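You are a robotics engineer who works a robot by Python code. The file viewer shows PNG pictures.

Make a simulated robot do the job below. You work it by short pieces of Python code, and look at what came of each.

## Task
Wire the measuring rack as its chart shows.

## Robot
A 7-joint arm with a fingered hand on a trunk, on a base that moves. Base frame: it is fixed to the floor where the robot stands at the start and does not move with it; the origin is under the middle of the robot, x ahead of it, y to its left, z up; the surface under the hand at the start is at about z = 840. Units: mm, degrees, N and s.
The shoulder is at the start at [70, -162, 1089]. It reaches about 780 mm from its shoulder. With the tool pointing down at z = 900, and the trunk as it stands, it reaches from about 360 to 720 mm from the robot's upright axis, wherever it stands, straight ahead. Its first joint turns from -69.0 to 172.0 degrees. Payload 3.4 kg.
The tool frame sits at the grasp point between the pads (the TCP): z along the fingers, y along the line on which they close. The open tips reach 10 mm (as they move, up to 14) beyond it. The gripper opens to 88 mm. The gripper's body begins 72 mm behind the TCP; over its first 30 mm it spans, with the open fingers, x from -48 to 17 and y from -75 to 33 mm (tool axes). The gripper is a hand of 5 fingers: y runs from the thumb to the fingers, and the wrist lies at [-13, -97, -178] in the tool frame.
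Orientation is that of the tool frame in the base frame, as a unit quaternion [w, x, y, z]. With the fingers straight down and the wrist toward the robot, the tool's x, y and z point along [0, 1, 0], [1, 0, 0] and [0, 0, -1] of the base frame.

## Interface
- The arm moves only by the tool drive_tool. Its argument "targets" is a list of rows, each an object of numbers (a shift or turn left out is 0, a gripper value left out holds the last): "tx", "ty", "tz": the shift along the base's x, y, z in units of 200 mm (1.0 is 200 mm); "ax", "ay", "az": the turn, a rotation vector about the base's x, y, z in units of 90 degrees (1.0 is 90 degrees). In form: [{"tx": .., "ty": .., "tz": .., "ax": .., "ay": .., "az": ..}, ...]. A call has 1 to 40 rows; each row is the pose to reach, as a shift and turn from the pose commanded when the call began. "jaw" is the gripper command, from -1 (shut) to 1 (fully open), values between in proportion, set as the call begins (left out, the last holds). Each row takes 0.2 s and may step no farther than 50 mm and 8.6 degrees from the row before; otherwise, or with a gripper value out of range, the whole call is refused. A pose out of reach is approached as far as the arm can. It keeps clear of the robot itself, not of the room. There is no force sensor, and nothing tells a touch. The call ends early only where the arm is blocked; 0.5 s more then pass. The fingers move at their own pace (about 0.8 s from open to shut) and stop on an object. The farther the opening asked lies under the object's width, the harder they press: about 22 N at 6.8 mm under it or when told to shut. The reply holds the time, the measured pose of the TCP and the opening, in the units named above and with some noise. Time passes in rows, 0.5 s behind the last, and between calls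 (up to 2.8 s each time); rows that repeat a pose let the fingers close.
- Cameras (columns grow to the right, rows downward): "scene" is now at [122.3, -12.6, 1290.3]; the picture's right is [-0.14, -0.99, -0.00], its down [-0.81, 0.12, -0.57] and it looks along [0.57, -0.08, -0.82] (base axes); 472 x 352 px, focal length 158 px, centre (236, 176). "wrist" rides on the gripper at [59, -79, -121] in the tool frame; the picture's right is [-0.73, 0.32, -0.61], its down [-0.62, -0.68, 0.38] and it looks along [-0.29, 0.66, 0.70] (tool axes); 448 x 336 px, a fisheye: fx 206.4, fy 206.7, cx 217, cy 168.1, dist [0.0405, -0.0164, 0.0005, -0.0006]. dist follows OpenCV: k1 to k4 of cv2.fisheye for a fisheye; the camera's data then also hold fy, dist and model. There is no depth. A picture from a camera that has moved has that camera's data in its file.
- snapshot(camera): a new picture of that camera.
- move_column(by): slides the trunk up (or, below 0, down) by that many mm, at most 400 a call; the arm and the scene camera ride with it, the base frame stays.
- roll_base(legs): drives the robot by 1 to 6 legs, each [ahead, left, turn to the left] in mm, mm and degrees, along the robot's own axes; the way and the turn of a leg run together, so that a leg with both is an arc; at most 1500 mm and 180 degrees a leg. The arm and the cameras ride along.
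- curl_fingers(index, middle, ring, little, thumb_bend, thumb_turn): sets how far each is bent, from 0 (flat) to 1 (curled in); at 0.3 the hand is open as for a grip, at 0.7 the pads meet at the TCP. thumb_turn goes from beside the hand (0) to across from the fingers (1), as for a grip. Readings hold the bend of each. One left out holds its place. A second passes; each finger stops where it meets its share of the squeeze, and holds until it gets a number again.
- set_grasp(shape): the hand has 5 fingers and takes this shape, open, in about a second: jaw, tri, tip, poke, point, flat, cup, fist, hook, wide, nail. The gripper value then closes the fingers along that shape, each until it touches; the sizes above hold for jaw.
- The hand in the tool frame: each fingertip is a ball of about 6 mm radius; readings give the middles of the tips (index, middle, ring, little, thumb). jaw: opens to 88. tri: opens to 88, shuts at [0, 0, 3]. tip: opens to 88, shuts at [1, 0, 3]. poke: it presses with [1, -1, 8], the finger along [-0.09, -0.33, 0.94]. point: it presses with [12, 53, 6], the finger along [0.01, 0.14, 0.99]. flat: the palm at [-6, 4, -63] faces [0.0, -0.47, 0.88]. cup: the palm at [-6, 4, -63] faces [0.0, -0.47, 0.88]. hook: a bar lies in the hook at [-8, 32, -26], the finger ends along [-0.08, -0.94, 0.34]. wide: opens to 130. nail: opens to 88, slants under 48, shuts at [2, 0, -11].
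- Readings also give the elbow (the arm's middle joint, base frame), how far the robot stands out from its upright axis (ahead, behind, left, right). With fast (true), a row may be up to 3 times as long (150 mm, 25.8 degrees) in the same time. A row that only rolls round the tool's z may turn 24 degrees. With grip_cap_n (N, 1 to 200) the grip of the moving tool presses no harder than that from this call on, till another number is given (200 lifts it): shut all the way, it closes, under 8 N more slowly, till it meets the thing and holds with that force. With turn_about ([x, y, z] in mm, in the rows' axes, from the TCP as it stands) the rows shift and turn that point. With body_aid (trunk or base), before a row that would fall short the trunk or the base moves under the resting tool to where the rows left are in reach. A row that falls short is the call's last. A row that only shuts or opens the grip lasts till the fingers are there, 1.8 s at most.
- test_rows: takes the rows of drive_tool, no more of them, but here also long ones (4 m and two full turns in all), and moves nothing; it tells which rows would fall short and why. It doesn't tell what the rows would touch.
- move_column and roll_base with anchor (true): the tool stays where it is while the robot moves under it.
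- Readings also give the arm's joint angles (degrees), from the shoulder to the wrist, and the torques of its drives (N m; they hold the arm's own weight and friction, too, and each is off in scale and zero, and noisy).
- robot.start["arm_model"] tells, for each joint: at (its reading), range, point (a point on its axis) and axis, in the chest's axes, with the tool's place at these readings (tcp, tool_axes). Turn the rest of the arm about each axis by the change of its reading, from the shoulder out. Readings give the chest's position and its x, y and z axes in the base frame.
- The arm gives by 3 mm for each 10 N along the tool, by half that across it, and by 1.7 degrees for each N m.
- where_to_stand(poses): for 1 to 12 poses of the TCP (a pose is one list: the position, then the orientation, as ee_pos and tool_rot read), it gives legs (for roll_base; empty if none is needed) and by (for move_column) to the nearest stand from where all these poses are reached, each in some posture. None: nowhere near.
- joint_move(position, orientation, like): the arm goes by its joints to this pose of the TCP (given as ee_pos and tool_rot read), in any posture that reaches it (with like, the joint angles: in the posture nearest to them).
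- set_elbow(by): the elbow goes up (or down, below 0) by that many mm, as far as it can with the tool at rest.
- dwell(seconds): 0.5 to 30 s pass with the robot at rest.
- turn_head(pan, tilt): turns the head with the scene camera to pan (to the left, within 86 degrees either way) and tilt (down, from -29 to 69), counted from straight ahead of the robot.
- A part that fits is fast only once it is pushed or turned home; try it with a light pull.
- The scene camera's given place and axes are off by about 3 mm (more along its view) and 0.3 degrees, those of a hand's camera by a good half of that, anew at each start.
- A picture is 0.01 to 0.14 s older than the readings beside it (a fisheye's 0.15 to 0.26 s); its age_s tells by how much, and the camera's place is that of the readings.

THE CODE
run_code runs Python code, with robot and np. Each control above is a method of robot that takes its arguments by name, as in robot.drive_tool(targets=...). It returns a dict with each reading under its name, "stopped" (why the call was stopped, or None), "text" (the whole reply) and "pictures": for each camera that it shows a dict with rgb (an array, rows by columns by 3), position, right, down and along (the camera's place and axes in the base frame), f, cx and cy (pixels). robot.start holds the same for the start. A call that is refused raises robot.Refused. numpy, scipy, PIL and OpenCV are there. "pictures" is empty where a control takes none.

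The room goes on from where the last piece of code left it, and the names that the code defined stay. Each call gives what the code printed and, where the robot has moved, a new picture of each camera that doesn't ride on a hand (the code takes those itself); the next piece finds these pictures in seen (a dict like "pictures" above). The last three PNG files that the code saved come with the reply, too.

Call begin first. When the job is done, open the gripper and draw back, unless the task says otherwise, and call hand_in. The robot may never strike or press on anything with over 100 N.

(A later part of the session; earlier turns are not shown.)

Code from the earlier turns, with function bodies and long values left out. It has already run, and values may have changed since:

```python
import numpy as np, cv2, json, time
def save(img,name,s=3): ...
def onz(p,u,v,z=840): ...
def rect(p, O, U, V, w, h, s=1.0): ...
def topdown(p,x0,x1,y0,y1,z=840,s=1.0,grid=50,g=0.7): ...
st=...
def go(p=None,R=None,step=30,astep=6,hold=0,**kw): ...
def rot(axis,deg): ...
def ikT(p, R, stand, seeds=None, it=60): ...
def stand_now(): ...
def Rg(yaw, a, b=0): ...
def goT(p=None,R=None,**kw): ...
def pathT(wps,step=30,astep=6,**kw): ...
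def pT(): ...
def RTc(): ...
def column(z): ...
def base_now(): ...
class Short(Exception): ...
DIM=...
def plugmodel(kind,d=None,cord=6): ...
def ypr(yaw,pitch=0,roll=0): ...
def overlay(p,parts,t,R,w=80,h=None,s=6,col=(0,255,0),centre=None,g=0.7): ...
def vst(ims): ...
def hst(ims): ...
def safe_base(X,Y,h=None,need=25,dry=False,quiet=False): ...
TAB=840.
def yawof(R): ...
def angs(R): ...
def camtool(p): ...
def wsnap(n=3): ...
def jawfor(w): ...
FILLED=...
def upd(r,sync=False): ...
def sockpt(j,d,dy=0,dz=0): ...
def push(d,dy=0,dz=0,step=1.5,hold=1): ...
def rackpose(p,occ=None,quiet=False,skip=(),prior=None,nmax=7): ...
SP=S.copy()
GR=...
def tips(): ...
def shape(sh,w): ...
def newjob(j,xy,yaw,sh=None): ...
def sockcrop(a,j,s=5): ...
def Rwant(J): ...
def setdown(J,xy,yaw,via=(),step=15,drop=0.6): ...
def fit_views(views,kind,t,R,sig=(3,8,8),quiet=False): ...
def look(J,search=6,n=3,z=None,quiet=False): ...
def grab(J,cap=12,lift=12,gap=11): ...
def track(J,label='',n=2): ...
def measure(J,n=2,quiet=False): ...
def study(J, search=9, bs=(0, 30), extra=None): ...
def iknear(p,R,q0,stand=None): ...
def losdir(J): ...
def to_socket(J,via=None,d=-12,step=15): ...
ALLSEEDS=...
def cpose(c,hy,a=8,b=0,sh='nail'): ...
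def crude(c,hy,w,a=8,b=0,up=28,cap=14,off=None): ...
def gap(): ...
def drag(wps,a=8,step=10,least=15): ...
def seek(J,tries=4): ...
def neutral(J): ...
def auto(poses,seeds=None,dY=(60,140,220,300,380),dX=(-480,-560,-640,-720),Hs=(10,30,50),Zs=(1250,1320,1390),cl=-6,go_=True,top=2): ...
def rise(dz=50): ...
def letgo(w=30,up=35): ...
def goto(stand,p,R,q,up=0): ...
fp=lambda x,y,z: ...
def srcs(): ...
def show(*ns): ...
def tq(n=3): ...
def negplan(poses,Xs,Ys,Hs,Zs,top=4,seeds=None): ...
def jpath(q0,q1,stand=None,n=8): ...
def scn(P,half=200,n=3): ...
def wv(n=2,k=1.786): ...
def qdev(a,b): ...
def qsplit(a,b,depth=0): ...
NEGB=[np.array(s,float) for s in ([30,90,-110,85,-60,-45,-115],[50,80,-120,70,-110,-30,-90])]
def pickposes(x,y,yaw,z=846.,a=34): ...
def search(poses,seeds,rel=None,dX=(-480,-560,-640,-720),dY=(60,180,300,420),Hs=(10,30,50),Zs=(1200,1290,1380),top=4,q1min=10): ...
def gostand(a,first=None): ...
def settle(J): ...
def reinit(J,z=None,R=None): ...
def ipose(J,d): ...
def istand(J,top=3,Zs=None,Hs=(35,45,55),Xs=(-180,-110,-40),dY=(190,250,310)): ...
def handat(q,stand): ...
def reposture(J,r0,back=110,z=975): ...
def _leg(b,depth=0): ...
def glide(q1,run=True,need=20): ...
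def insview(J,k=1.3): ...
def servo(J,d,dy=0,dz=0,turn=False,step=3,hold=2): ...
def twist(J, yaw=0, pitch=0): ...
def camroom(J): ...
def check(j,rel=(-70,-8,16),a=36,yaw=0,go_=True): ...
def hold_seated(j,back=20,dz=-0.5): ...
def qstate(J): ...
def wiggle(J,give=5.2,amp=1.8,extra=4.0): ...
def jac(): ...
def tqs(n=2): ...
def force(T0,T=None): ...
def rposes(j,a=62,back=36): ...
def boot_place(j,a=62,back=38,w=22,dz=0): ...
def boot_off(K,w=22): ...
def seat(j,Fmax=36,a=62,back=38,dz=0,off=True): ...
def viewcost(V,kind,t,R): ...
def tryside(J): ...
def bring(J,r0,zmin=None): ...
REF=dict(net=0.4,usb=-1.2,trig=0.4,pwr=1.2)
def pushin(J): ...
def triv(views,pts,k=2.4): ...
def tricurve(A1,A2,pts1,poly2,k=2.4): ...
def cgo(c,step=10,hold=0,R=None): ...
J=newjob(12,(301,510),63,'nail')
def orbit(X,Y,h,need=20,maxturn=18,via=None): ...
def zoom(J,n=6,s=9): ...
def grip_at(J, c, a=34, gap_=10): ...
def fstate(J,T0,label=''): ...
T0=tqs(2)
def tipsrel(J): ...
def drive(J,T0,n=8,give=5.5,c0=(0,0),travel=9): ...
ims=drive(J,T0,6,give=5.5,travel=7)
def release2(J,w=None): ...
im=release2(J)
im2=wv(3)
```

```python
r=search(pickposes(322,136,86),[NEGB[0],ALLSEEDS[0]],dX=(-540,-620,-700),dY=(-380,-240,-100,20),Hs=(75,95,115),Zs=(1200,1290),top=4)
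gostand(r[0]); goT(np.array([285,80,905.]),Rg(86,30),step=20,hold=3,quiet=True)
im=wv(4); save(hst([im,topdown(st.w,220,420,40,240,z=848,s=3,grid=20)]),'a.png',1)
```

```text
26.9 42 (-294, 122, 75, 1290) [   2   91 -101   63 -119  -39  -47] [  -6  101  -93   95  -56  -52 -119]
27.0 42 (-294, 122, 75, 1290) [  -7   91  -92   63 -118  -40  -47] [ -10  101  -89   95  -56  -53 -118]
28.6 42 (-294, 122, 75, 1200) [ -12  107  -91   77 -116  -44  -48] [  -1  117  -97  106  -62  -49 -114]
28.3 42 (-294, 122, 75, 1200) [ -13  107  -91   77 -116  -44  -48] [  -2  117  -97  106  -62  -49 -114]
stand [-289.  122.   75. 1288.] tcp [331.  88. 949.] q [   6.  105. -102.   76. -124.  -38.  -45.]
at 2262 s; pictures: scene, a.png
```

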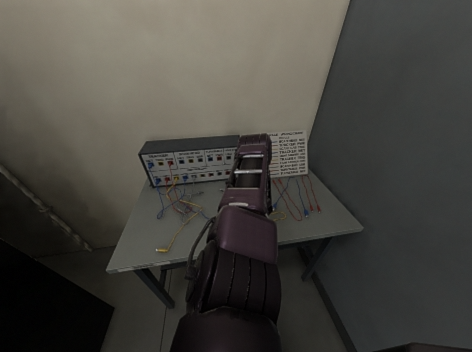

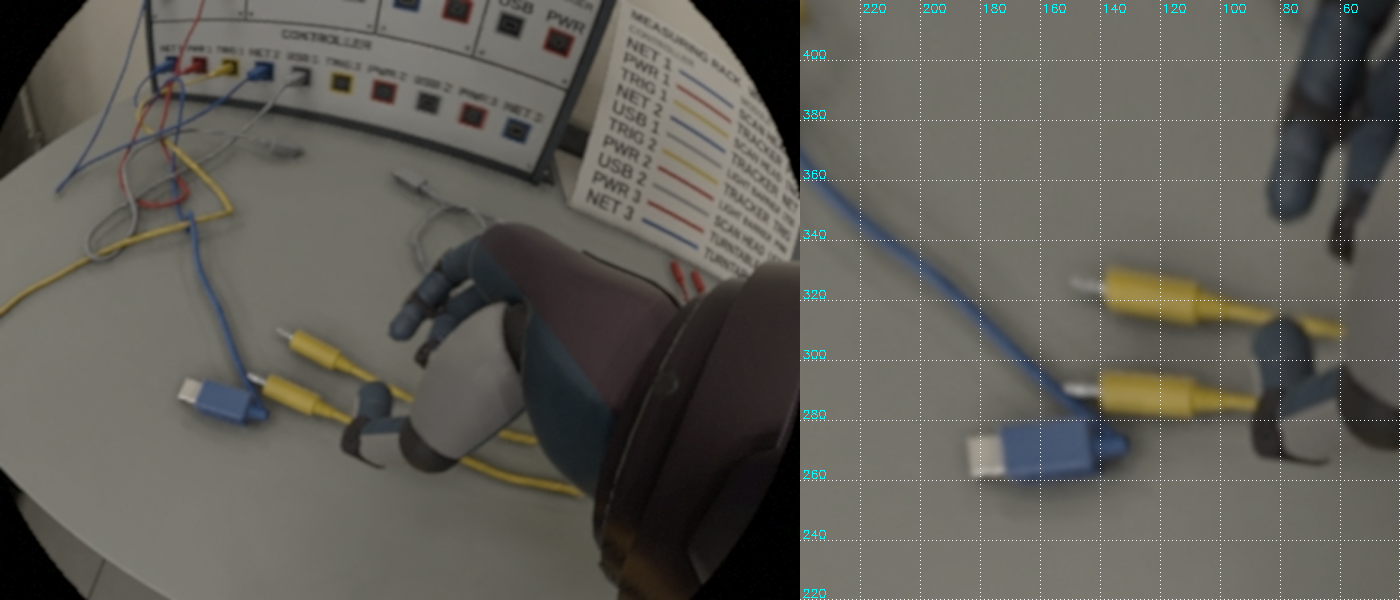

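```python
open('lib70.py','w').write('''
def quietly(f,*a,**k):
    import io,contextlib
    with contextlib.redirect_stdout(io.StringIO()): return f(*a,**k)
def drive2(J,n=16,give=5.6,c0=None,first=True):
    tip=DIM[J.kind][3]; v=losdir(J); u=np.array([v[1],-v[0]])
    if first:
        J.offn=neutral(J); J.off0=J.offn.copy(); J.T0=np.array(st.last['joint torques']); J.cb=np.array([0.,float(np.clip(J.c0[2]-J.dp[2],-1.5,2.5))]) if c0 is None else np.array(c0,float)
        go(hold=2,jaw=-1,grip_cap_n=200,quiet=True,free=False); measure(J,n=2,quiet=True)
    tries=[v*1.4,-v*1.4,u*1.2,-u*1.2,v*2.6,-v*2.6]; c0=J.cb.copy(); log=[]; stall=0; best=J.rel[0]; x0=tipsrel(J)[0]-J.rel[0]
    for k in range(n):
        c=tipsrel(J); e=np.clip(-(c[1:]-c0)*0.85,-1.6,1.6); g=J.off0[0]-J.a['off'][0]; err=np.linalg.norm(c[1:]-c0)
        fw=0 if err>1.8 else float(np.clip(give-g+0.5,0,2.2))
        if J.a['position'][0]+fw>SP[J.j,0]-20 and J.a['position'][2]<1115 and J.a['position'][1]<565: print('camera near'); break
        push(fw,*e,step=1.0); measure(J,n=2,quiet=True); g=J.off0[0]-J.a['off'][0]; c=tipsrel(J)
        log.append('%.1f/%.1f(%.1f,%.1f)'%(J.rel[0],g,c[1],c[2]))
        if J.rel[0]>best+0.35: best=J.rel[0]; stall=0
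        elif g>give-1.0 and err<1.0: stall+=1
        if c[0]-J.rel[0]-x0>5: print('fingers slide'); break
        if stall>=2:
            if J.rel[0]>tip-1.0 or not tries: break
            c0=J.cb+tries.pop(0); stall=0
    J.give=g; print('depth/give(y,z)',' '.join(log),tips()); return sockcrop(J.a,J.j)
def bring(J,r0,z=None,via=None):
    S=r0[2]; z=z or (1040 if J.j>=10 else 960); s=stand_now(); hz=pT()[2]
    if hz<z-5: quietly(column,min(s[3]+z-hz,max(S[3],s[3])+60,1445))
    if pT()[2]<z-5: rise(z-pT()[2])
    h=handat(st.q,list(S[:3])+[stand_now()[3]]); back=max(0,h[0]-500)
    orbit(S[0]-back,S[1],S[2],via=via); track(J,'carry')
    s=stand_now(); p,R=ipose(J,-110); p[2]=max(p[2],975); q1,e,m=iknear(p,R,r0[3][0],S)
    if e>1.5: raise Short('no ik')
    if S[3]>s[3]+3: upd(robot.move_column(by=float(S[3]-s[3])),True)
    glide(q1)
    if back>3: safe_base(*S[:3],quiet=True,need=25)
    if abs(S[3]-st.last['chest position'][2])>3: upd(robot.move_column(by=float(S[3]-st.last['chest position'][2])),True)
    track(J,'posture'); print(st.q.round(),pT().round())
def small(J): return insview(J,1.07)
''')
exec(open('lib70.py').read())
shape('nail',26); J=newjob(5,(323,138),82,'nail'); J.hy=None
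im=study(J,8); settle(J); J.back=20; J.zc=845.7; ims=grab(J,cap=12,lift=12)
goT(pT()+[8,0,60],step=10,hold=1,quiet=True,free=False); ims.append(track(J,'up'))
save(hst(ims),'a.png',0.8); r=istand(J,Xs=(-170,-110),dY=(250,310),Hs=(45,55),Zs=(1200,1250),top=2)
```

```text
views [324.9 136.2 843.1] [80.5  1.6  0. ] pinch z 842.5
fit trig [323.5 136.5 846.2] [79.7  0.   0. ] rms 2.5
off [1.6 0.6 2. ] shut ix [4.7, 7.4, -9.8] th [7.3, -12.5, -11.7] d 20.2 w 3.7
fit trig [320.  137.5 846.2] [79.1  0.   0. ] rms 6.6
pinch in plug [-19.2  -2.    3.7] in-hand a 34.1
lift trk [-2.5 -1.4 -5.4] dp [-2.3  0.5 -1.4  3.5 -1.7] rms 9 ix [2.5, 6.1, -10.3] th [4.1, -13.6, -11.2] d 19.8 w 4.1
up trk [-2.1 -1.1  0.1] dp [-1.9  0.4 -1.1  0.5  1. ] rms 8 ix [2.5, 6.1, -10.3] th [4.1, -13.6, -11.2] d 19.8 w 4.5
28.2 -1 (-110, 537, 55, 1200) [  35  118  -94  101 -136   51    0] [  25   95  -82   61 -120   42  -20]
23.0 -1 (-110, 537, 55, 1250) [  31  110  -97   96 -141   48   10] [  25   86  -86   51 -119   38  -18]
at 2276 s; pictures: scene, a.png
```

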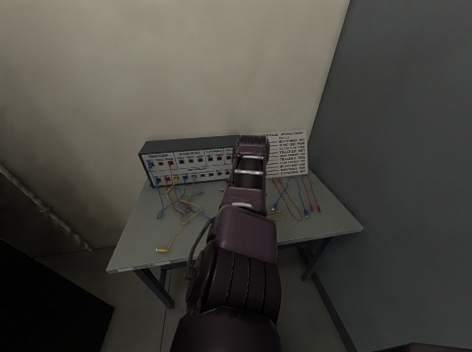

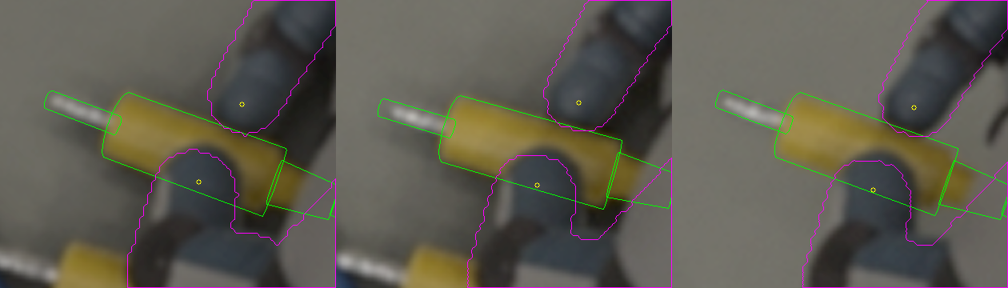

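```python
bring(J,r[0]); im1=wv(2,1.07); to_socket(J,d=-14); print(st.q.round(),'room',round(camroom(J))); save(hst([im1,small(J)]),'a.png',1)
```

```text
carry trk [-2.1 -1.   5.4] dp [-2.   0.4 -1.  -2.3  3.6] rms 9 ix [2.5, 6.1, -10.3] th [4.1, -13.6, -11.2] d 19.8 w 4.5
posture trk [-0.8 -0.8 25.4] dp [ -0.6  -0.2  -1.8 -12.4  12.5] rms 9 ix [2.8, 6.3, -10.0] th [4.6, -12.0, -11.2] d 18.4 w 3.5
[  33.  125.  -92.  107. -135.   49.   -3.] [506. 225. 974.]
  tip [-14.2   0.6   0.2] ang [ 1. -1.  9.] trk [-0.4 -0.7 23.6] dp [ -0.1  -0.4  -1.9 -11.3  12.3] off [-0.6  0.1 -0.3] n 6
[  27.  103.  -89.   72. -117.   36.  -34.] room 24
at 2294 s; pictures: scene, a.png
```

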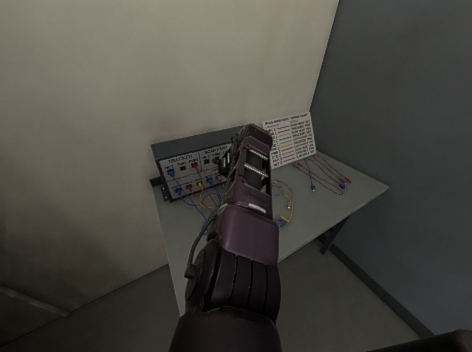

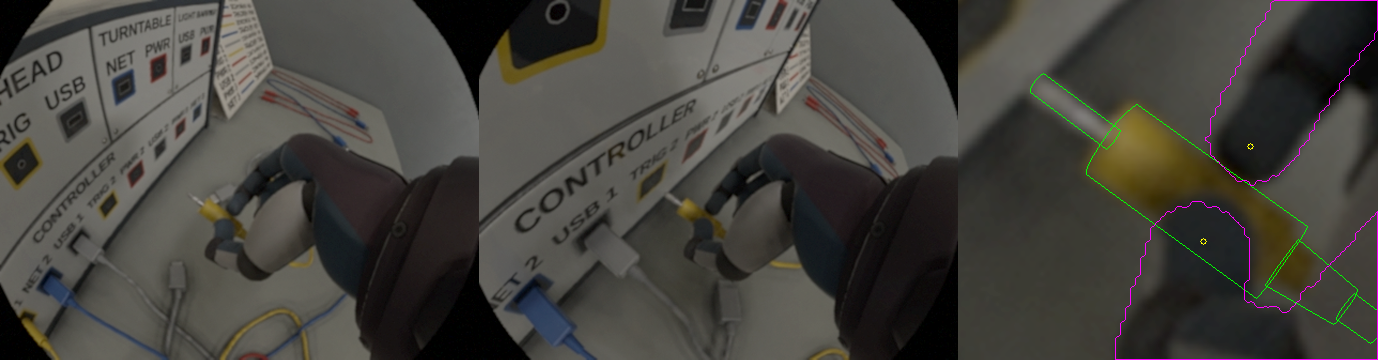

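```python
goT(pT()+[-25,-10,0],step=10,quiet=True,free=False)
p0,R0=pT(),RTc()
try:
    im=setdown(J,(592,196),8,via=[(p0+[0,-15,-20],ypr(8)@J.Rh0.T)],step=10,drop=0.3); print(J.t,angs(J.R))
except Exception as e: print(repr(e)); im=np.zeros((10,10,3),np.uint8)
save(hst([wv(2,1.07),im]),'a.png',1)
```

```text
fit trig [598.8 188.  846.6] [2.1 0.  0. ] rms 0.5
[598.77 188.01 846.55] [2.07 0.   0.  ]
at 2301 s; pictures: scene, a.png
```

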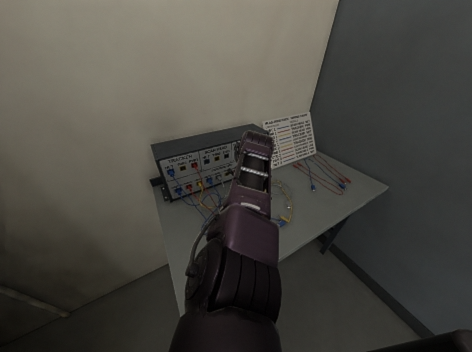

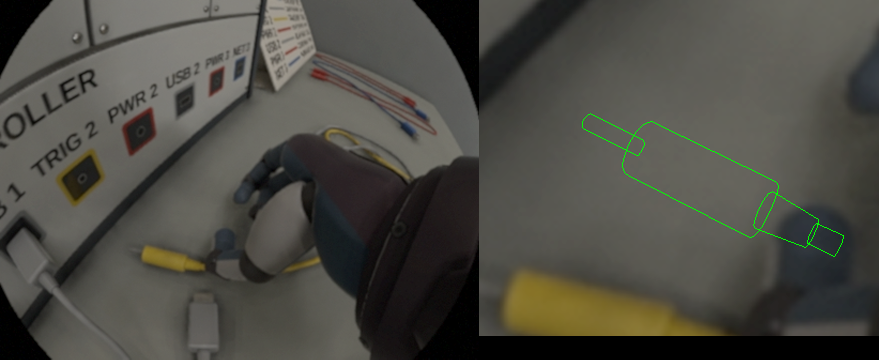

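```python
w=st.w; k=1.07; a_=onz(w,144/k,254/k,846); b_=onz(w,188/k,264/k,846); yw=np.degrees(np.arctan2(*(a_-b_)[1::-1])); print(a_,b_,yw)
J=newjob(5,a_[:2],yw,'nail'); J.hy=None
goT(pT()+[-10,0,15],step=10,quiet=True); im=study(J,8); settle(J); print(J.t,angs(J.R)); save(hst([wv(2,1.07),im]),'a.png',1)
```

```text
[598.04 229.21 846.  ] [567.32 217.91 846.  ] 20.189885836510985
views [598.7 229.9 847. ] [19.4  1.7  0. ] pinch z 846.4
fit trig [599.  229.6 846.2] [18.5  0.   0. ] rms 1.9
[598.98 229.57 846.25] [18.52  0.    0.  ]
at 2305 s; pictures: scene, a.png
```

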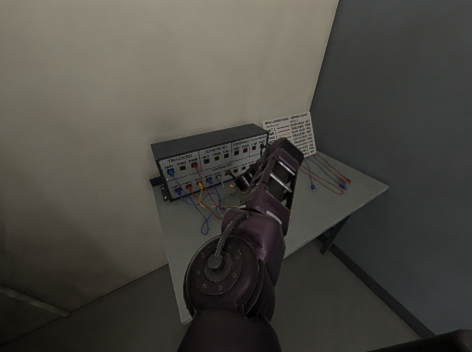

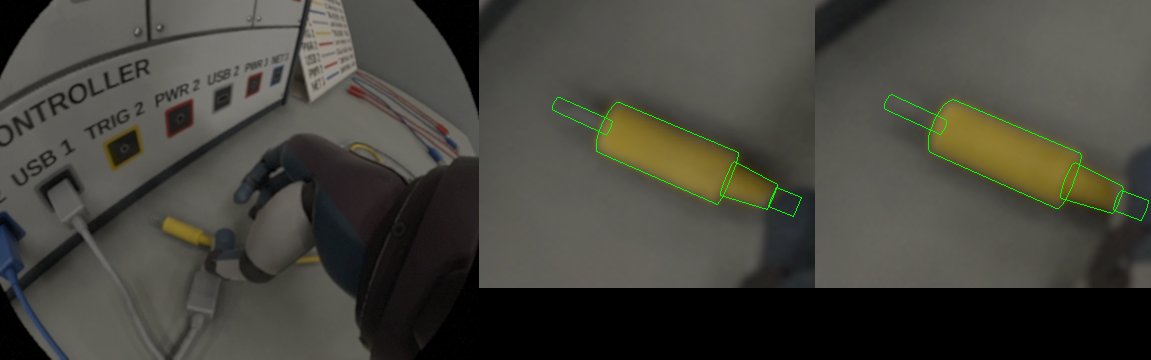

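```python
J.back=20; J.zc=846.1; J.hy=12; ims=grab(J,cap=12,lift=12)
R=Rwant(J); p,_=ipose(J,-24); goT([pT()[0]-6,pT()[1],pT()[2]+20],step=8,quiet=True,free=False)
to_socket(J,d=-14); print(st.q.round(),'room',round(camroom(J))); save(hst(ims+[small(J)]),'a.png',0.8)
```

```text
off [-0.6 -0.5  0.3] shut ix [2.9, 5.1, -10.4] th [2.1, -12.8, -12.1] d 18.0 w 4.8
fit trig [599.2 228.  846.2] [13.6  0.   0. ] rms 5.7
pinch in plug [-19.7   0.5   0.3] in-hand a 34.0
lift trk [  0.8   0.  -14.7] dp [ 0.7  0.5  0.8  8.8 -6.2] rms 7 ix [3.1, 5.2, -8.3] th [1.8, -13.3, -10.8] d 18.7 w 1.9
  tip [-16.3  -3.7   2.6] ang [-5.  5. -3.] trk [-0.  -0.9 -4.9] dp [ 0.   0.8 -0.1  3.7 -0.9] off [-0.7 -0.8 -0. ] n 6
[  70.  100. -120.   75. -136.   58.    1.] room 32
at 2315 s; pictures: scene, a.png
```

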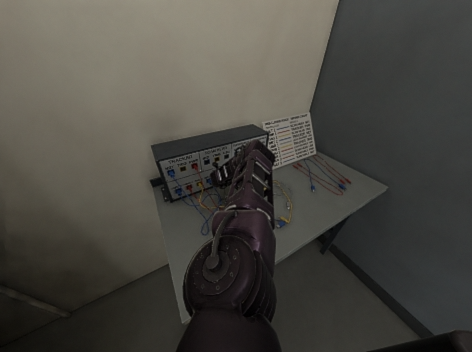

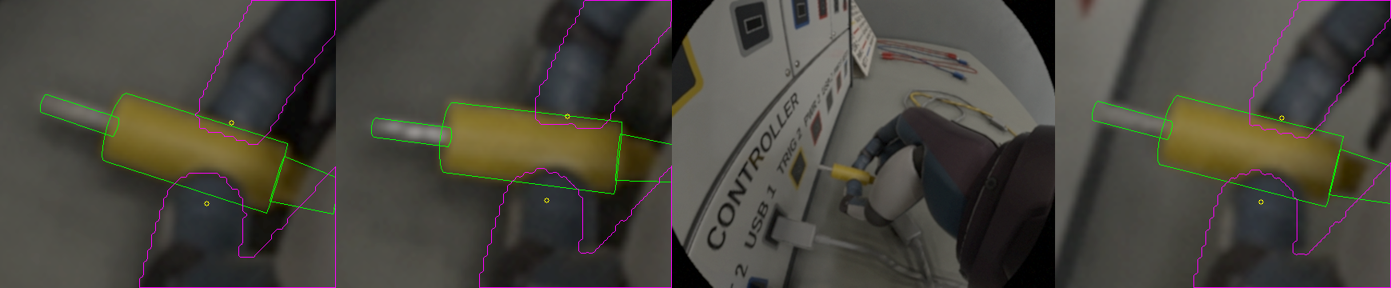

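```python
servo(J,-7,turn=True); measure(J); ok=seek(J,4); print(ok,tips()); save(small(J),'a.png',1)
```

```text
tip [-6.9 -0.1 -0.2] ang [-0.  0. -3.] trk [-0.  -0.9 -4.9] dp [ 0.   0.8 -0.1  3.7 -0.9] off [-1.1 -1.  -0.3] n 6
peck 0.3 0.0 miss steps 9 X [0.3, 0.3, 0.9, 1.3, 1.0] n,c 0.1 1.7 ang [ 4. -2. -6.] dp [-1.1  1.1  0.5  7.3 -3.6]
peck 1.5 0.0 miss steps 5 X [-1.7, -1.0, 0.3, 0.6, 0.5] n,c -1.0 0.9 ang [ 3.  3. -2.] dp [-0.7  1.2  0.2  4.9  2.5]
peck 1.6 0.0 miss steps 7 X [-0.6, -0.4, 1.4, 1.9, 1.1] n,c 4.4 -3.6 ang [-6.  2.  1.] dp [-1.7  0.5 -0.5  0.1  2.6]
peck 1.8 0.0 miss steps 7 X [-0.3, 0.4, 0.7, 1.4, 2.1] n,c -1.4 6.9 ang [19. -4. -7.] dp [-1.1  0.6  0.1 13.6  0.7]
False ix [8.0, 4.8, -9.2] th [2.7, -14.3, -11.4] d 19.9 w 2.2
at 2345 s; pictures: scene, a.png
```

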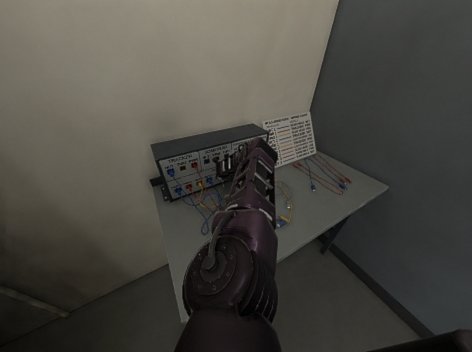

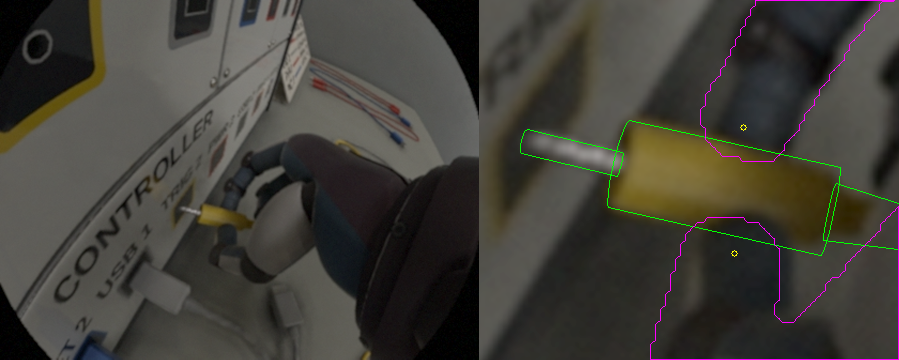

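```python
goT(pT()+[-14,0,0],step=6,quiet=True,free=False); p0=pT()
J.off=J.a['off']; t=np.array([590,215,TAB+6.25+0.5]); R=ypr(12)@J.Rh0.T; p=t-R@J.th0-[0,0,J.off[2]]
pathT([(p+[0,0,25],R),(p+[0,0,10],R)],step=10,astep=5,quiet=True); goT(p,R,step=5,hold=2,quiet=True,free=False)
go(hold=4,jaw=jawfor(24),quiet=True,free=False); goT(p+[-22,-6,32],step=10,hold=2,quiet=True,free=False); shape('tip',26)
open('lib71.py','w').write('''
def locate(kind,near,rad=60,w=None,z=846.):
    # thickest blob of the plug's colour near a place: shoulder, yaw (pointing away from the cord)
    w=w or wsnap(3); s=2.; x0,y0=near[0]-rad,near[1]-rad; im=rect(w,[near[0]+rad,near[1]+rad,z+1],[0,-1,0],[-1,0,0],2*rad,2*rad,s).astype(float)+1
    r,g,b=im.transpose(2,0,1); t=r+g+b
    m={'trig':((r+g)/2-b)/t>0.13,'pwr':(r-(g+b)/2)/t>0.16,'net':(b-r)/t>0.13}[kind]
    if kind=='trig': m&=g/r>0.7
    if kind=='pwr': m&=g/r<0.65
    m=m.astype(np.uint8); body=cv2.morphologyEx(m,cv2.MORPH_OPEN,cv2.getStructuringElement(cv2.MORPH_ELLIPSE,(19,19)))
    n,L,S,C=cv2.connectedComponentsWithStats(body); ks=[k for k in range(1,n) if S[k,4]>500]
    if not ks: raise Short('plug not found')
    k=min(ks,key=lambda k:np.linalg.norm(C[k]-rad*s)); P=np.argwhere(L==k); XY=np.array([near[0]+rad,near[1]+rad])-P/s; c=XY.mean(0); d=np.linalg.svd(XY-c,full_matrices=False)[2][0]
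    Q=np.array([near[0]+rad,near[1]+rad])-np.argwhere(m>0)/s-c; al=Q@d; lat=np.abs(Q@[-d[1],d[0]])
    if ((al>19)&(al<32)&(lat<12)).sum()>((al<-19)&(al>-32)&(lat<12)).sum(): d=-d
    return c+d*(((XY-c)@d).max()-0.8),float(np.degrees(np.arctan2(d[1],d[0])))
''')
exec(open('lib71.py').read())
xy,yw=locate('trig',(580,215)); print(xy,yw)
J=newjob(5,xy,yw,'tip'); J.hy=None; J.ang_a=33; im=look(J,search=7,n=4); print(st.last['fingertips']); save(hst([wv(2,1.07),im]),'a.png',1)
```

```text
[576.35 240.69] 23.50533983034366
fit trig [572.9 241.3 846. ] [28.6  0.   0. ] rms 4.7
[[1.9, 19.7, 4.2], [-7.8, -2.8, -40.1], [-21.3, -6.0, -45.7], [-29.8, -7.2, -52.1], [-0.6, -19.9, 3.2]]
at 2355 s; pictures: scene, a.png
```

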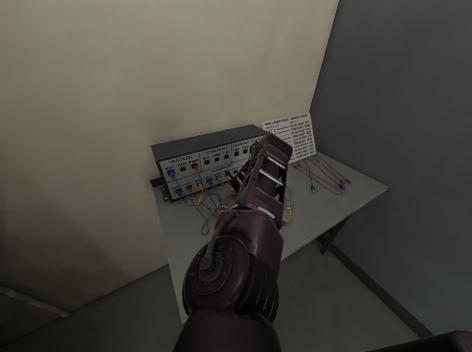

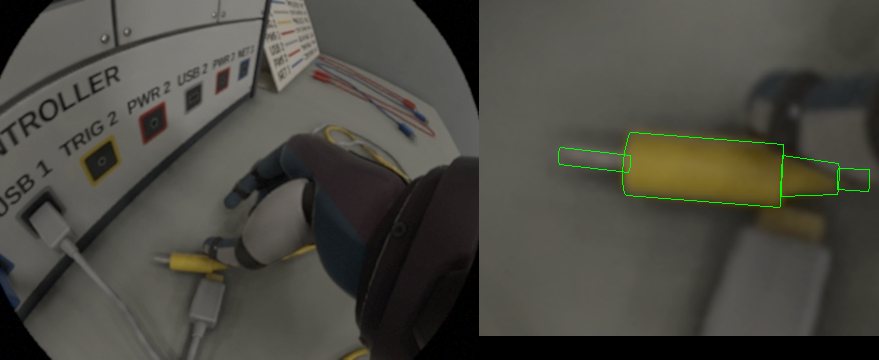

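```python
goT(np.array([470,185,905.]),Rg(25,25),step=15,hold=2,quiet=True); shape('nail',15); w=wsnap(3)
save(topdown(w,420,620,120,300,z=844,s=3,grid=20),'a.png',1); print(st.q.round())
```

```text
[  56.  126. -121.  100. -163.   31.  -11.]
at 2361 s; pictures: scene, a.png
```

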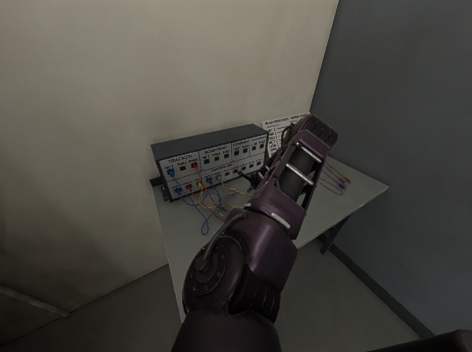

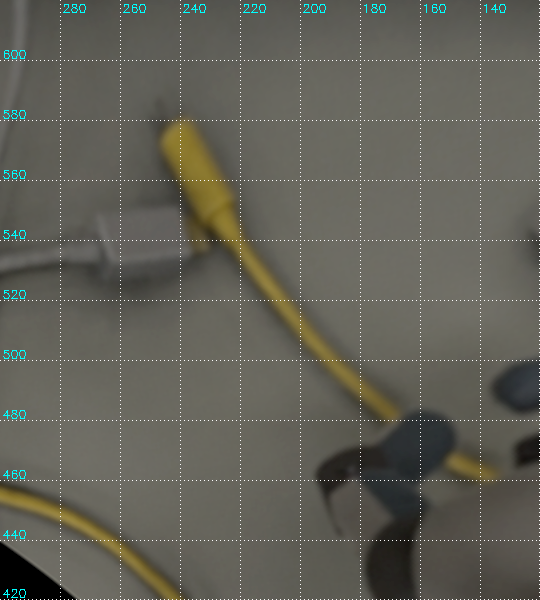

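```python
goT(pT()+[0,0,50],step=15,quiet=True); p,R=np.array([505,215,945.]),Rg(22,33); q,e,m=iknear(p,R,np.array([25,112,-88,92,-132,45,-10.])); glide(q); shape('tip',26)
J=newjob(5,(574,241),28,'tip'); J.hy=None; J.ang_a=33
goT(np.array([535,212,878.]),Rg(28,33),step=15,hold=3,quiet=True); look(J,search=7,n=4); J.back=18; J.zc=846.6
ims=grab(J,cap=12,lift=12); print(st.q.round()); save(hst(ims),'a.png',0.9)
```

```text
fit trig [573.2 240.7 846. ] [26.8  0.   0. ] rms 3.6
off [-2.6 -0.3 -0.2] shut ix [3.0, 9.0, 3.9] th [1.9, -9.5, 2.1] d 18.6 w 6.0
fit trig [577.1 249.5 846. ] [38.5  0.   0. ] rms 2.5
pinch in plug [-23.4   0.4   2.8] in-hand a 33.3
lift trk [ 0.3 -0.1  5.8] dp [ 0.3  0.6  0.7 -5.1 -0. ] rms 3 ix [0.7, 8.8, 2.9] th [1.9, -9.7, 3.2] d 18.5 w 5.8
[  88.  118. -133.   84. -162.   31.  -23.]
at 2375 s; pictures: scene, a.png
```

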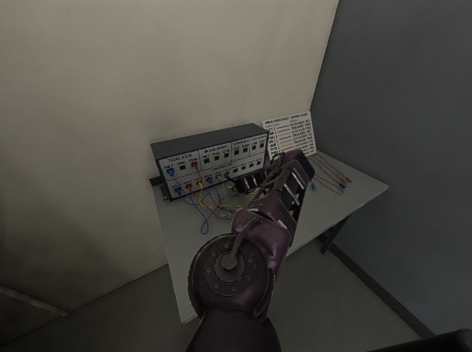

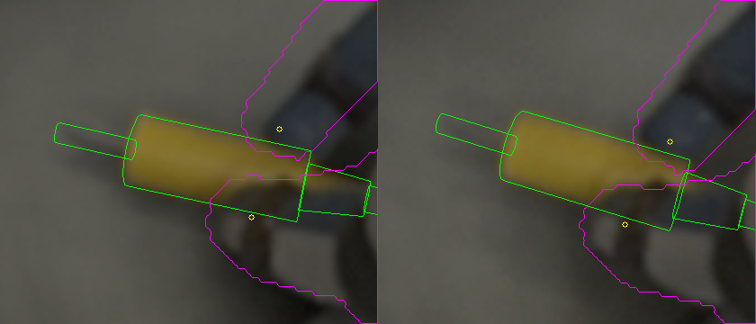

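```python
goT(pT()+[0,-12,28],step=8,hold=1,quiet=True,free=False); track(J,'up')
p,R=ipose(J,-40); p[2]-=8; goT(p,R,step=8,astep=3,hold=1,quiet=True,free=False); track(J,'turned'); print(st.q.round())
to_socket(J,d=-14); print(st.q.round(),'room',round(camroom(J))); save(small(J),'a.png',1)
```

```text
up trk [ 0.2 -0.7 10. ] dp [ 0.3  0.8  0.1 -7.4  2.1] rms 4 ix [0.7, 8.8, 2.9] th [1.9, -9.7, 3.2] d 18.5 w 5.9
turned trk [ 0.2 -0.7 10. ] dp [ 0.3  0.8  0.1 -7.4  2.1] rms 5 ix [0.7, 8.8, 2.9] th [1.9, -9.7, 3.2] d 18.5 w 5.9
[  78.  112. -118.   87. -138.   62.  -17.]
  tip [-15.9  -0.8  -0.9] ang [-1.  1.  7.] trk [ 0.3 -1.1 11.8] dp [ 0.5  0.9 -0.2 -8.4  3. ] off [-1.4 -0.7 -0.9] n 6
[  79.  108. -116.   81. -135.   61.  -23.] room 36
at 2380 s; pictures: scene, a.png
```

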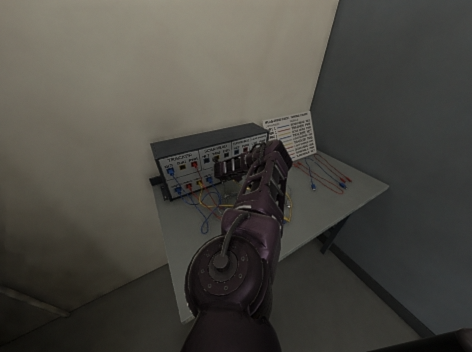

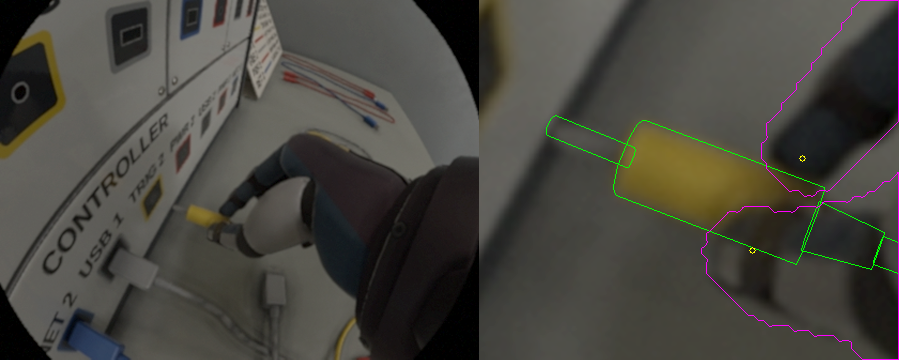

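```python
servo(J,-7,turn=True); measure(J); ok=seek(J,3); print(ok,tips()); save(small(J),'a.png',1)
```

```text
tip [-5.9 -0.6 -0.2] ang [0. 0. 6.] trk [ 0.1 -1.  11.2] dp [ 0.3  0.9 -0.2 -8.1  2.7] off [-0.8 -0.9 -1.6] n 6
peck 0.3 0.0 IN steps 9 X [-0.4, 1.0, 2.0, 2.2, 2.9] n,c -0.9 -0.1 ang [3. 0. 5.] dp [-1.8  0.8  0.1 -5.7  3.2]
True ix [0.6, 8.6, 2.5] th [1.1, -9.3, 1.5] d 17.9 w 6.9
at 2388 s; pictures: scene, a.png
```

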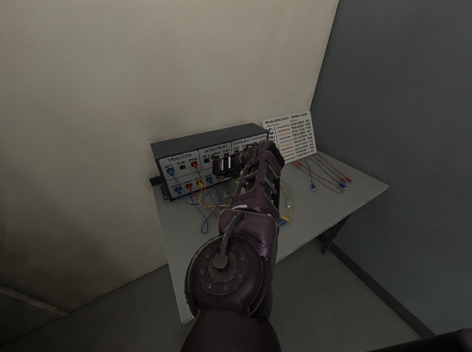

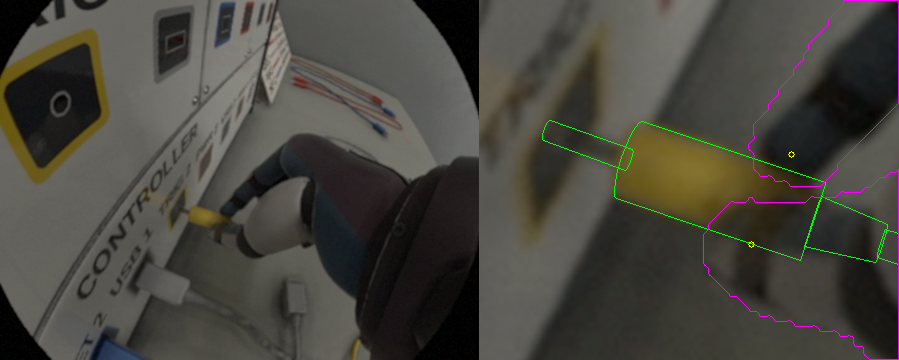

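```python
s_=open('lib70.py').read().replace("c0=None,first=True):","c0=None,first=True,cap=200):").replace("go(hold=2,jaw=-1,grip_cap_n=200,quiet=True,free=False); measure(J,n=2,quiet=True)","go(hold=2,jaw=-1,grip_cap_n=cap,quiet=True,free=False); measure(J,n=2,quiet=True)")
open('lib70.py','w').write(s_); exec(s_)
im=drive2(J,n=7,give=3.0,cap=12); save(hst([small(J),im]),'a.png',1)
```

```text
Traceback (most recent call last):
  File "code364", line 3, in <module>
    im=drive2(J,n=7,give=3.0,cap=12); save(hst([small(J),im]),'a.png',1)
Short: plug lost? ix [0.3, 6.4, 3.5] th [0.3, -4.3, 0.6] d 11.1 w 4.3
at 2389 s; pictures: scene
```

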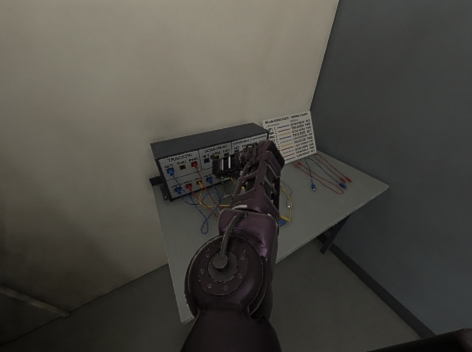

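```python
im=wv(3,1.5); A=rackpose(st.w,quiet=True,skip=(5,)); save(hst([im,sockcrop(A,5)]),'a.png',1); print(tips())
```

```text
ix [0.3, 6.4, 3.5] th [0.3, -4.3, 0.6] d 11.1 w 4.3
at 2389 s; pictures: a.png
```

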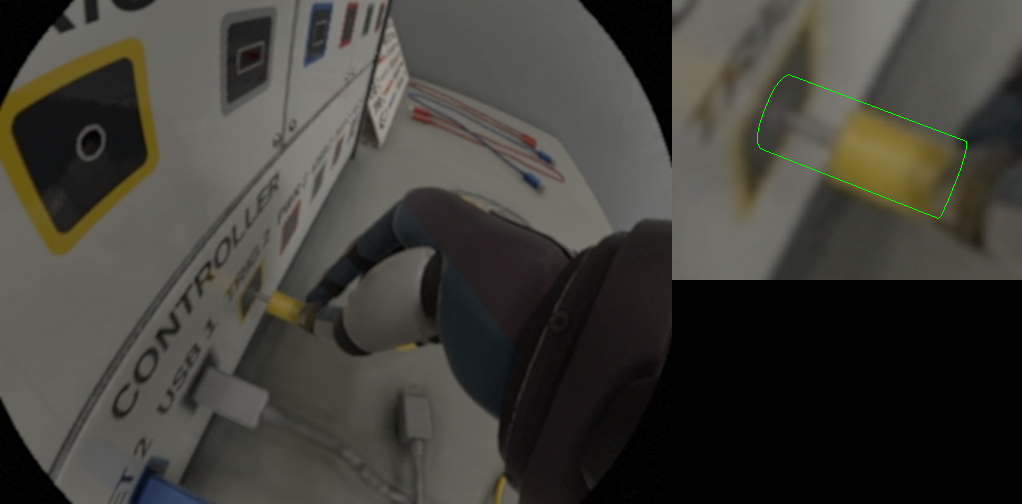

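```python
goT(pT()+[-1,0,8],step=2,quiet=True,free=False); goT(pT()+[-25,0,28],step=8,quiet=True,free=False); shape('nail',23)
open('lib72.py','w').write('''
def insock(J,d0,bs=(0,40)):
    V=[]
    for b in bs[::-1]:
        goT(SP[J.j]+[-70+d0,-10-b*0.25,30],RK@Rg(0,34-b*0.1,b),step=18,astep=8,hold=3,quiet=True); V.append(rackpose(wsnap(4),skip=(J.j,),quiet=True))
    t,R=fit_views(V,J.kind,sockpt(J.j,d0),RK,sig=(6,15,8),quiet=True); J.ts,J.Rs=RK.T@(t-SP[J.j]),RK.T@R; print('in socket',J.ts.round(1),angs(J.Rs).round(1))
    return hst([overlay(a,plugmodel(J.kind),t,R,84,72,4) for a in V])
''')
exec(open('lib72.py').read())
J.sh='nail'; im=insock(J,-10); save(im,'a.png',1); print(st.q.round())
```

```text
in socket [-10.5  -0.3  -2.3] [3.1 7.7 0. ]
[  71.  118. -107.   92. -138.   61.  -20.]
at 2400 s; pictures: scene, a.png
```

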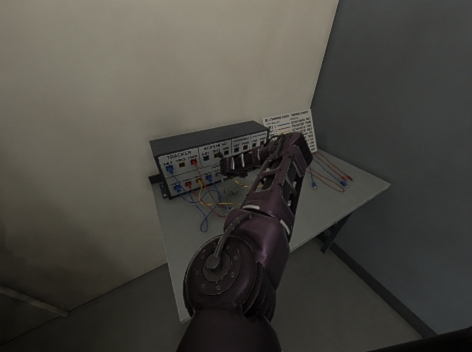

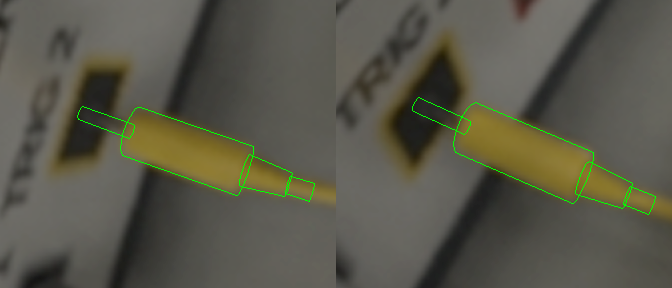

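```python
open('lib73.py','w').write('''
def drive(J,T0,n=16,give=5.8,c0=(0,0),goal=None):
    log=[]; stall=0; best=-99; v=losdir(J); u=np.array([v[1],-v[0]]); tries=[v*1.2,-v*1.2,u*1.1,-u*1.1]; cb=np.array(c0,float); c0=cb.copy()
    for k in range(n):
        c=tipsrel(J); e=np.clip(-(c[1:]-c0)*0.9,-1.7,1.7); g=J.off0[0]-J.a['off'][0]; err=np.linalg.norm(c[1:]-c0)
        fw=0 if err>1.6 else float(np.clip(give-g+0.6,0,2.4))
        push(fw,*e,step=1.0); im=qstate(J); c=tipsrel(J); g=J.off0[0]-J.a['off'][0]; log.append('%.1f/%.1f(%.1f,%.1f)'%(c[0],g,c[1],c[2]))
        if c[0]>best+0.4: best=c[0]; stall=0
        elif g>give-1.0 and err<1: stall+=1
        if c[0]>goal+4: break
        if stall>=2:
            if c[0]>goal-0.5 or not tries: break
            c0=cb+tries.pop(0); stall=0
    print('tipsX/give(y,z)',' '.join(log),'goal %.1f'%goal,'F',force(T0).round(),tips()); return im
def finishplug(J,back=20):
    c=J.ts-back*J.Rs[:,0]; grip_at(J,c+[0,0,-0.3]); T0=tqs(1); im0=qstate(J); x=tipsrel(J)
    im=drive(J,T0,goal=x[0]-J.ts[0]+REF[J.kind]*0.5); return [im0,im,release2(J)]
''')
exec(open('lib73.py').read())
ims=finishplug(J); save(hst(ims),'a.png',1)
```

```text
ix [2.8, 4.6, -10.0] th [2.1, -12.9, -12.6] d 17.7 w 3.7 [-0.4 -1.8 -0.5]
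tipsX/give(y,z) -32.1/0.3(-1.1,-4.4) -32.4/1.0(0.4,-3.2) -32.4/0.6(-0.3,-0.4) -30.9/1.5(-0.9,-0.3) -28.6/1.5(-0.5,0.5) -27.4/2.7(-0.3,0.8) -26.3/3.7(-0.7,-0.2) -25.1/4.8(-0.7,0.1) -23.0/4.3(-0.8,0.2) -20.2/3.4(-0.4,0.1) -19.5/5.5(-0.7,-0.2) -19.0/5.3(-0.5,-0.2) -18.1/5.5(-0.3,-0.3) -18.1/6.3(-0.0,-0.3) -17.5/5.9(0.0,-1.3) -17.1/6.0(-0.0,-1.1) goal -20.9 F [25.  0.  1.] ix [3.0, 6.7, -8.2] th [-1.1, -10.5, -12.3] d 18.2 w 3.3
TRIG 2 depth,across,turn [ 0.23  0.03 -0.1 ] n 7 off [-0.3 -0.7 -1.2]
at 2426 s; pictures: scene, a.png
```

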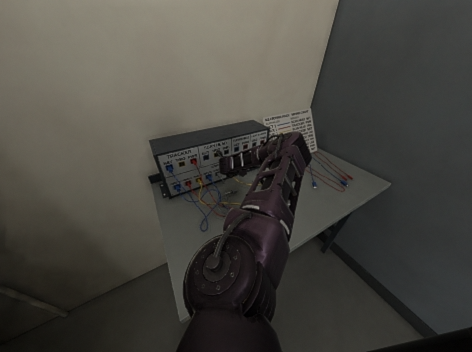

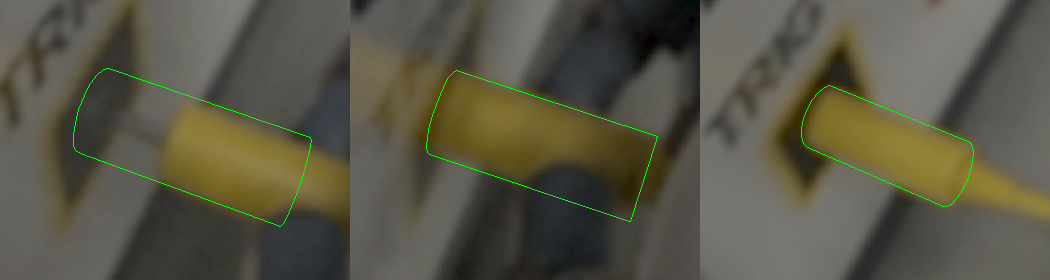

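```python
goT(pT()+[-50,0,40],step=15,quiet=True)
S=(-300,250,70,1290); p,R=np.array([250,100,975.]),Rg(55,28); q,e,m=ikT(p,R,S,[np.array([25,105,-100,105,-40,-50,-125.]),np.array([30,105,-90,100,-135,50,0.])])[:3]; print(q.round(),e,m)
goto(S,p,R,q); im=wv(3,1.3); save(hst([im,topdown(st.w,180,620,-120,340,z=846,s=1.3,grid=50)]),'a.png',1)
```

```text
[ -15.  110.  -99.  118.  -35.  -62. -117.] 1.1975603171088204e-13 18.6191788594735
stand [-301.  249.   70. 1293.] tcp [249.  95. 975.] q [ -16.  109.  -98.  118.  -35.  -63. -116.]
at 2439 s; pictures: scene, a.png
```

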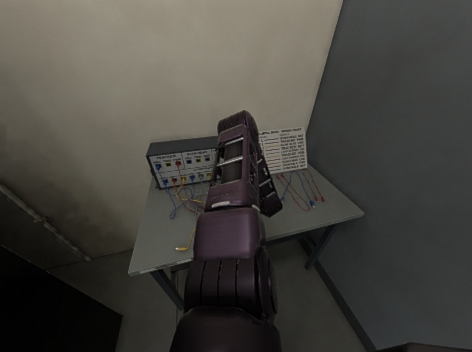

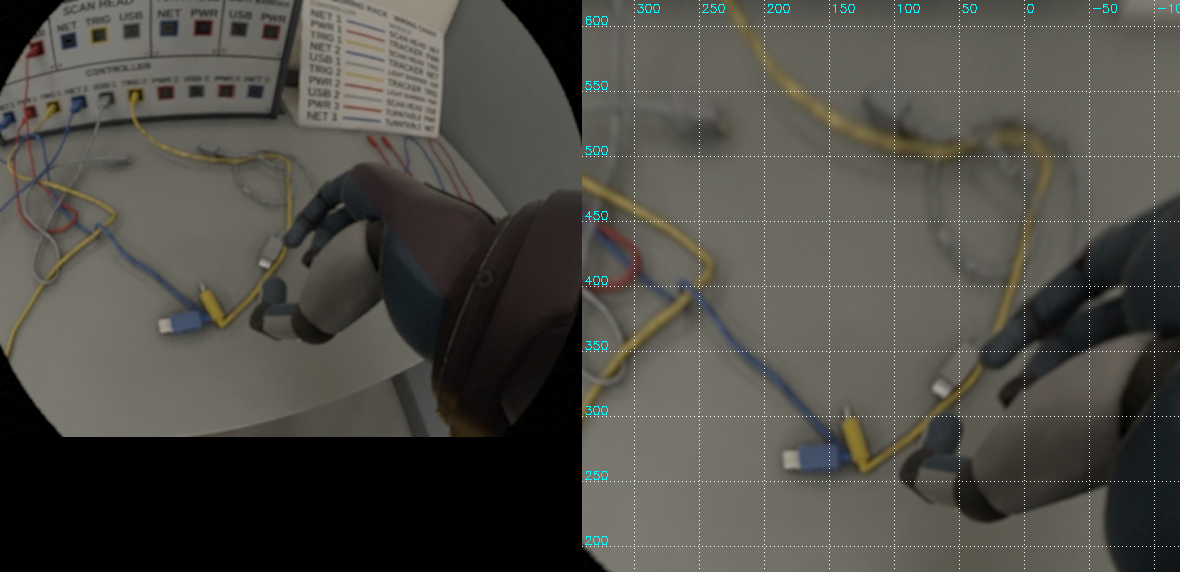

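```python
r=search(pickposes(268,172,92),[NEGB[0]],dX=(-560,-620,-680),dY=(-160,-60,40),Hs=(70,85),Zs=(1220,1290),top=2)
gostand(r[0]); shape('nail',28)
J=newjob(13,(268,172),92,'nail'); J.hy=None
im=study(J,9); settle(J); print(J.t,angs(J.R)); save(hst([im,topdown(J.a,220,340,100,220,z=845,s=2.4,grid=20)]),'a.png',1)
```

```text
23.9 42 (-344, 79, 85, 1220) [  -8  102  -99   74 -111  -46  -49] [  -6  112  -99  103  -59  -54 -111]
24.2 42 (-344, 79, 85, 1290) [  -7   90  -99   62 -111  -44  -48] [ -12  100  -92   94  -54  -55 -114]
stand [-339.   81.   85. 1220.] tcp [285. 129. 947.] q [  -8.  114. -101.   81. -116.  -49.  -45.]
views [267.4 171.3 845.1] [94.4 -2.6 -5.4] pinch z 846.0
fit net [266.8 171.2 846.5] [95.5  0.   0. ] rms 4.2
[266.82 171.24 846.5 ] [95.52  0.    0.  ]
at 2451 s; pictures: scene, a.png
```

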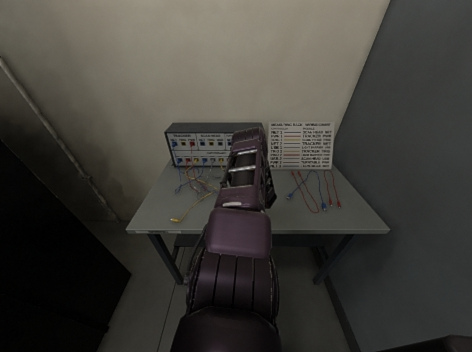

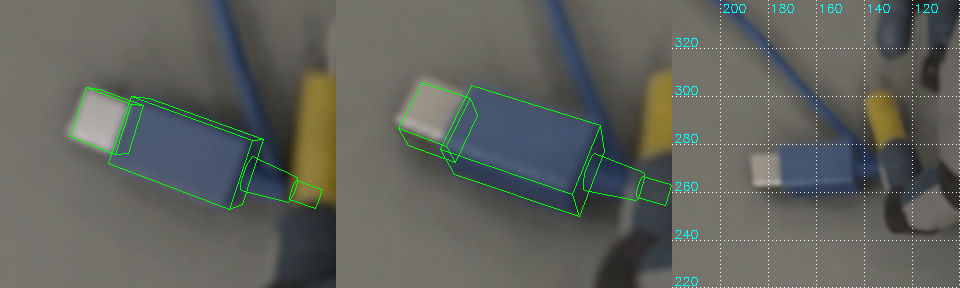

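```python
c=J.t-12*J.R[:,0]; ims=crude((c[0],c[1],846.6),95,24,a=14,up=24,cap=14)
drag([((c[0],c[1]+4,885),95),((300,175,900),80)],a=14,step=10,least=20)
b=base_now(); rel=rot([0,0,1],-b[2])@(np.r_[pT()[:2],0]-[b[0],b[1],0]); T=np.array([390,150])-(rot([0,0,1],50)@rel)[:2]; print(T)
orbit(T[0]-60,T[1],50); print(pT(),yawof(RTc()),st.q.round(),gap())
drag([((410,135,890),14),((415,135,848),12)],a=14,step=10,least=20); print(st.q.round())
save(hst(ims+[wv(2,1.19)]),'a.png',0.8)
```

```text
off [-0.5  0.1 -0.9] ix [2.8, 10.4, -10.0] th [1.7, -15.2, -10.7] d 25.6 w 11.7
[268. 163. 885.] gap 25.6 err [-1.6 -1.9  1. ]
[300 175 900] gap 25.6 err [-0.1  1.1  1.8]
[-194.45  443.05]
[332.19 155.02 889.7 ] 45.67233149557496 [ -12.  113.  -76.  103.   -9.  -29. -156.] 25.633181620704054
Traceback (most recent call last):
  File "code370", line 5, in <module>
    drag([((410,135,890),14),((415,135,848),12)],a=14,step=10,least=20); print(st.q.round())
    ~~~~^^^^^^^^^^^^^^^^^^^^^^^^^^^^^^^^^^^^^^^^^^^^^^^^^^^^^^^^^^^^^^^
Short: PRETEST would fall short: row 9 (row 9: joint 1 at its end (1 is at the shoulder); short by 6.0 mm and 2.0 degrees; another posture of the arm reaches the last pose; with body_aid the robot looks for a place from which the rows are in reach)
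at 2464 s; pictures: scene
```

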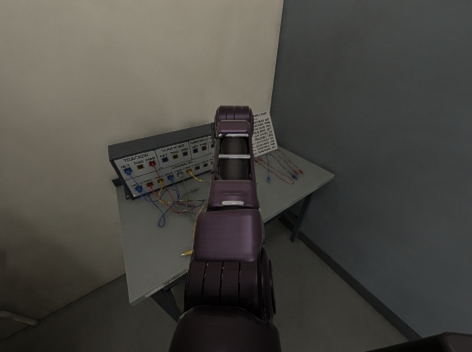

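```python
goT(pT()+[20,0,50],step=12,quiet=True,free=False)
p,R=cpose((400,150,950),20,14); q,e,m=iknear(p,R,np.array([30,110,-88,92,-130,45,-15.])); print(q.round(),e,m); glide(q)
drag([((412,138,880),14),((415,135,847.5),12)],a=14,step=10,least=20); letgo(28,40)
goT(np.array([385,115,900.]),Rg(15,30),step=15,hold=2,quiet=True); im=wv(3,1.19)
save(hst([im,topdown(st.w,320,520,60,260,z=847,s=2,grid=20)]),'a.png',1); print(st.q.round(),locate('net',(425,140),w=st.w))
```

```text
[  26.  109.  -78.   89. -120.   46.  -43.] 3.2134885974069628e-06 35.202379854274234
[412 138 880] gap 25.9 err [-0.6  0.1 -1.7]
[415. 135. 848.] gap 25.2 err [ 0.1 -0.5  0.8]
[  24.  107.  -92.   92. -154.   37.    7.] (array([425.14, 134.98]), 16.40555365177361)
at 2478 s; pictures: scene, a.png
```

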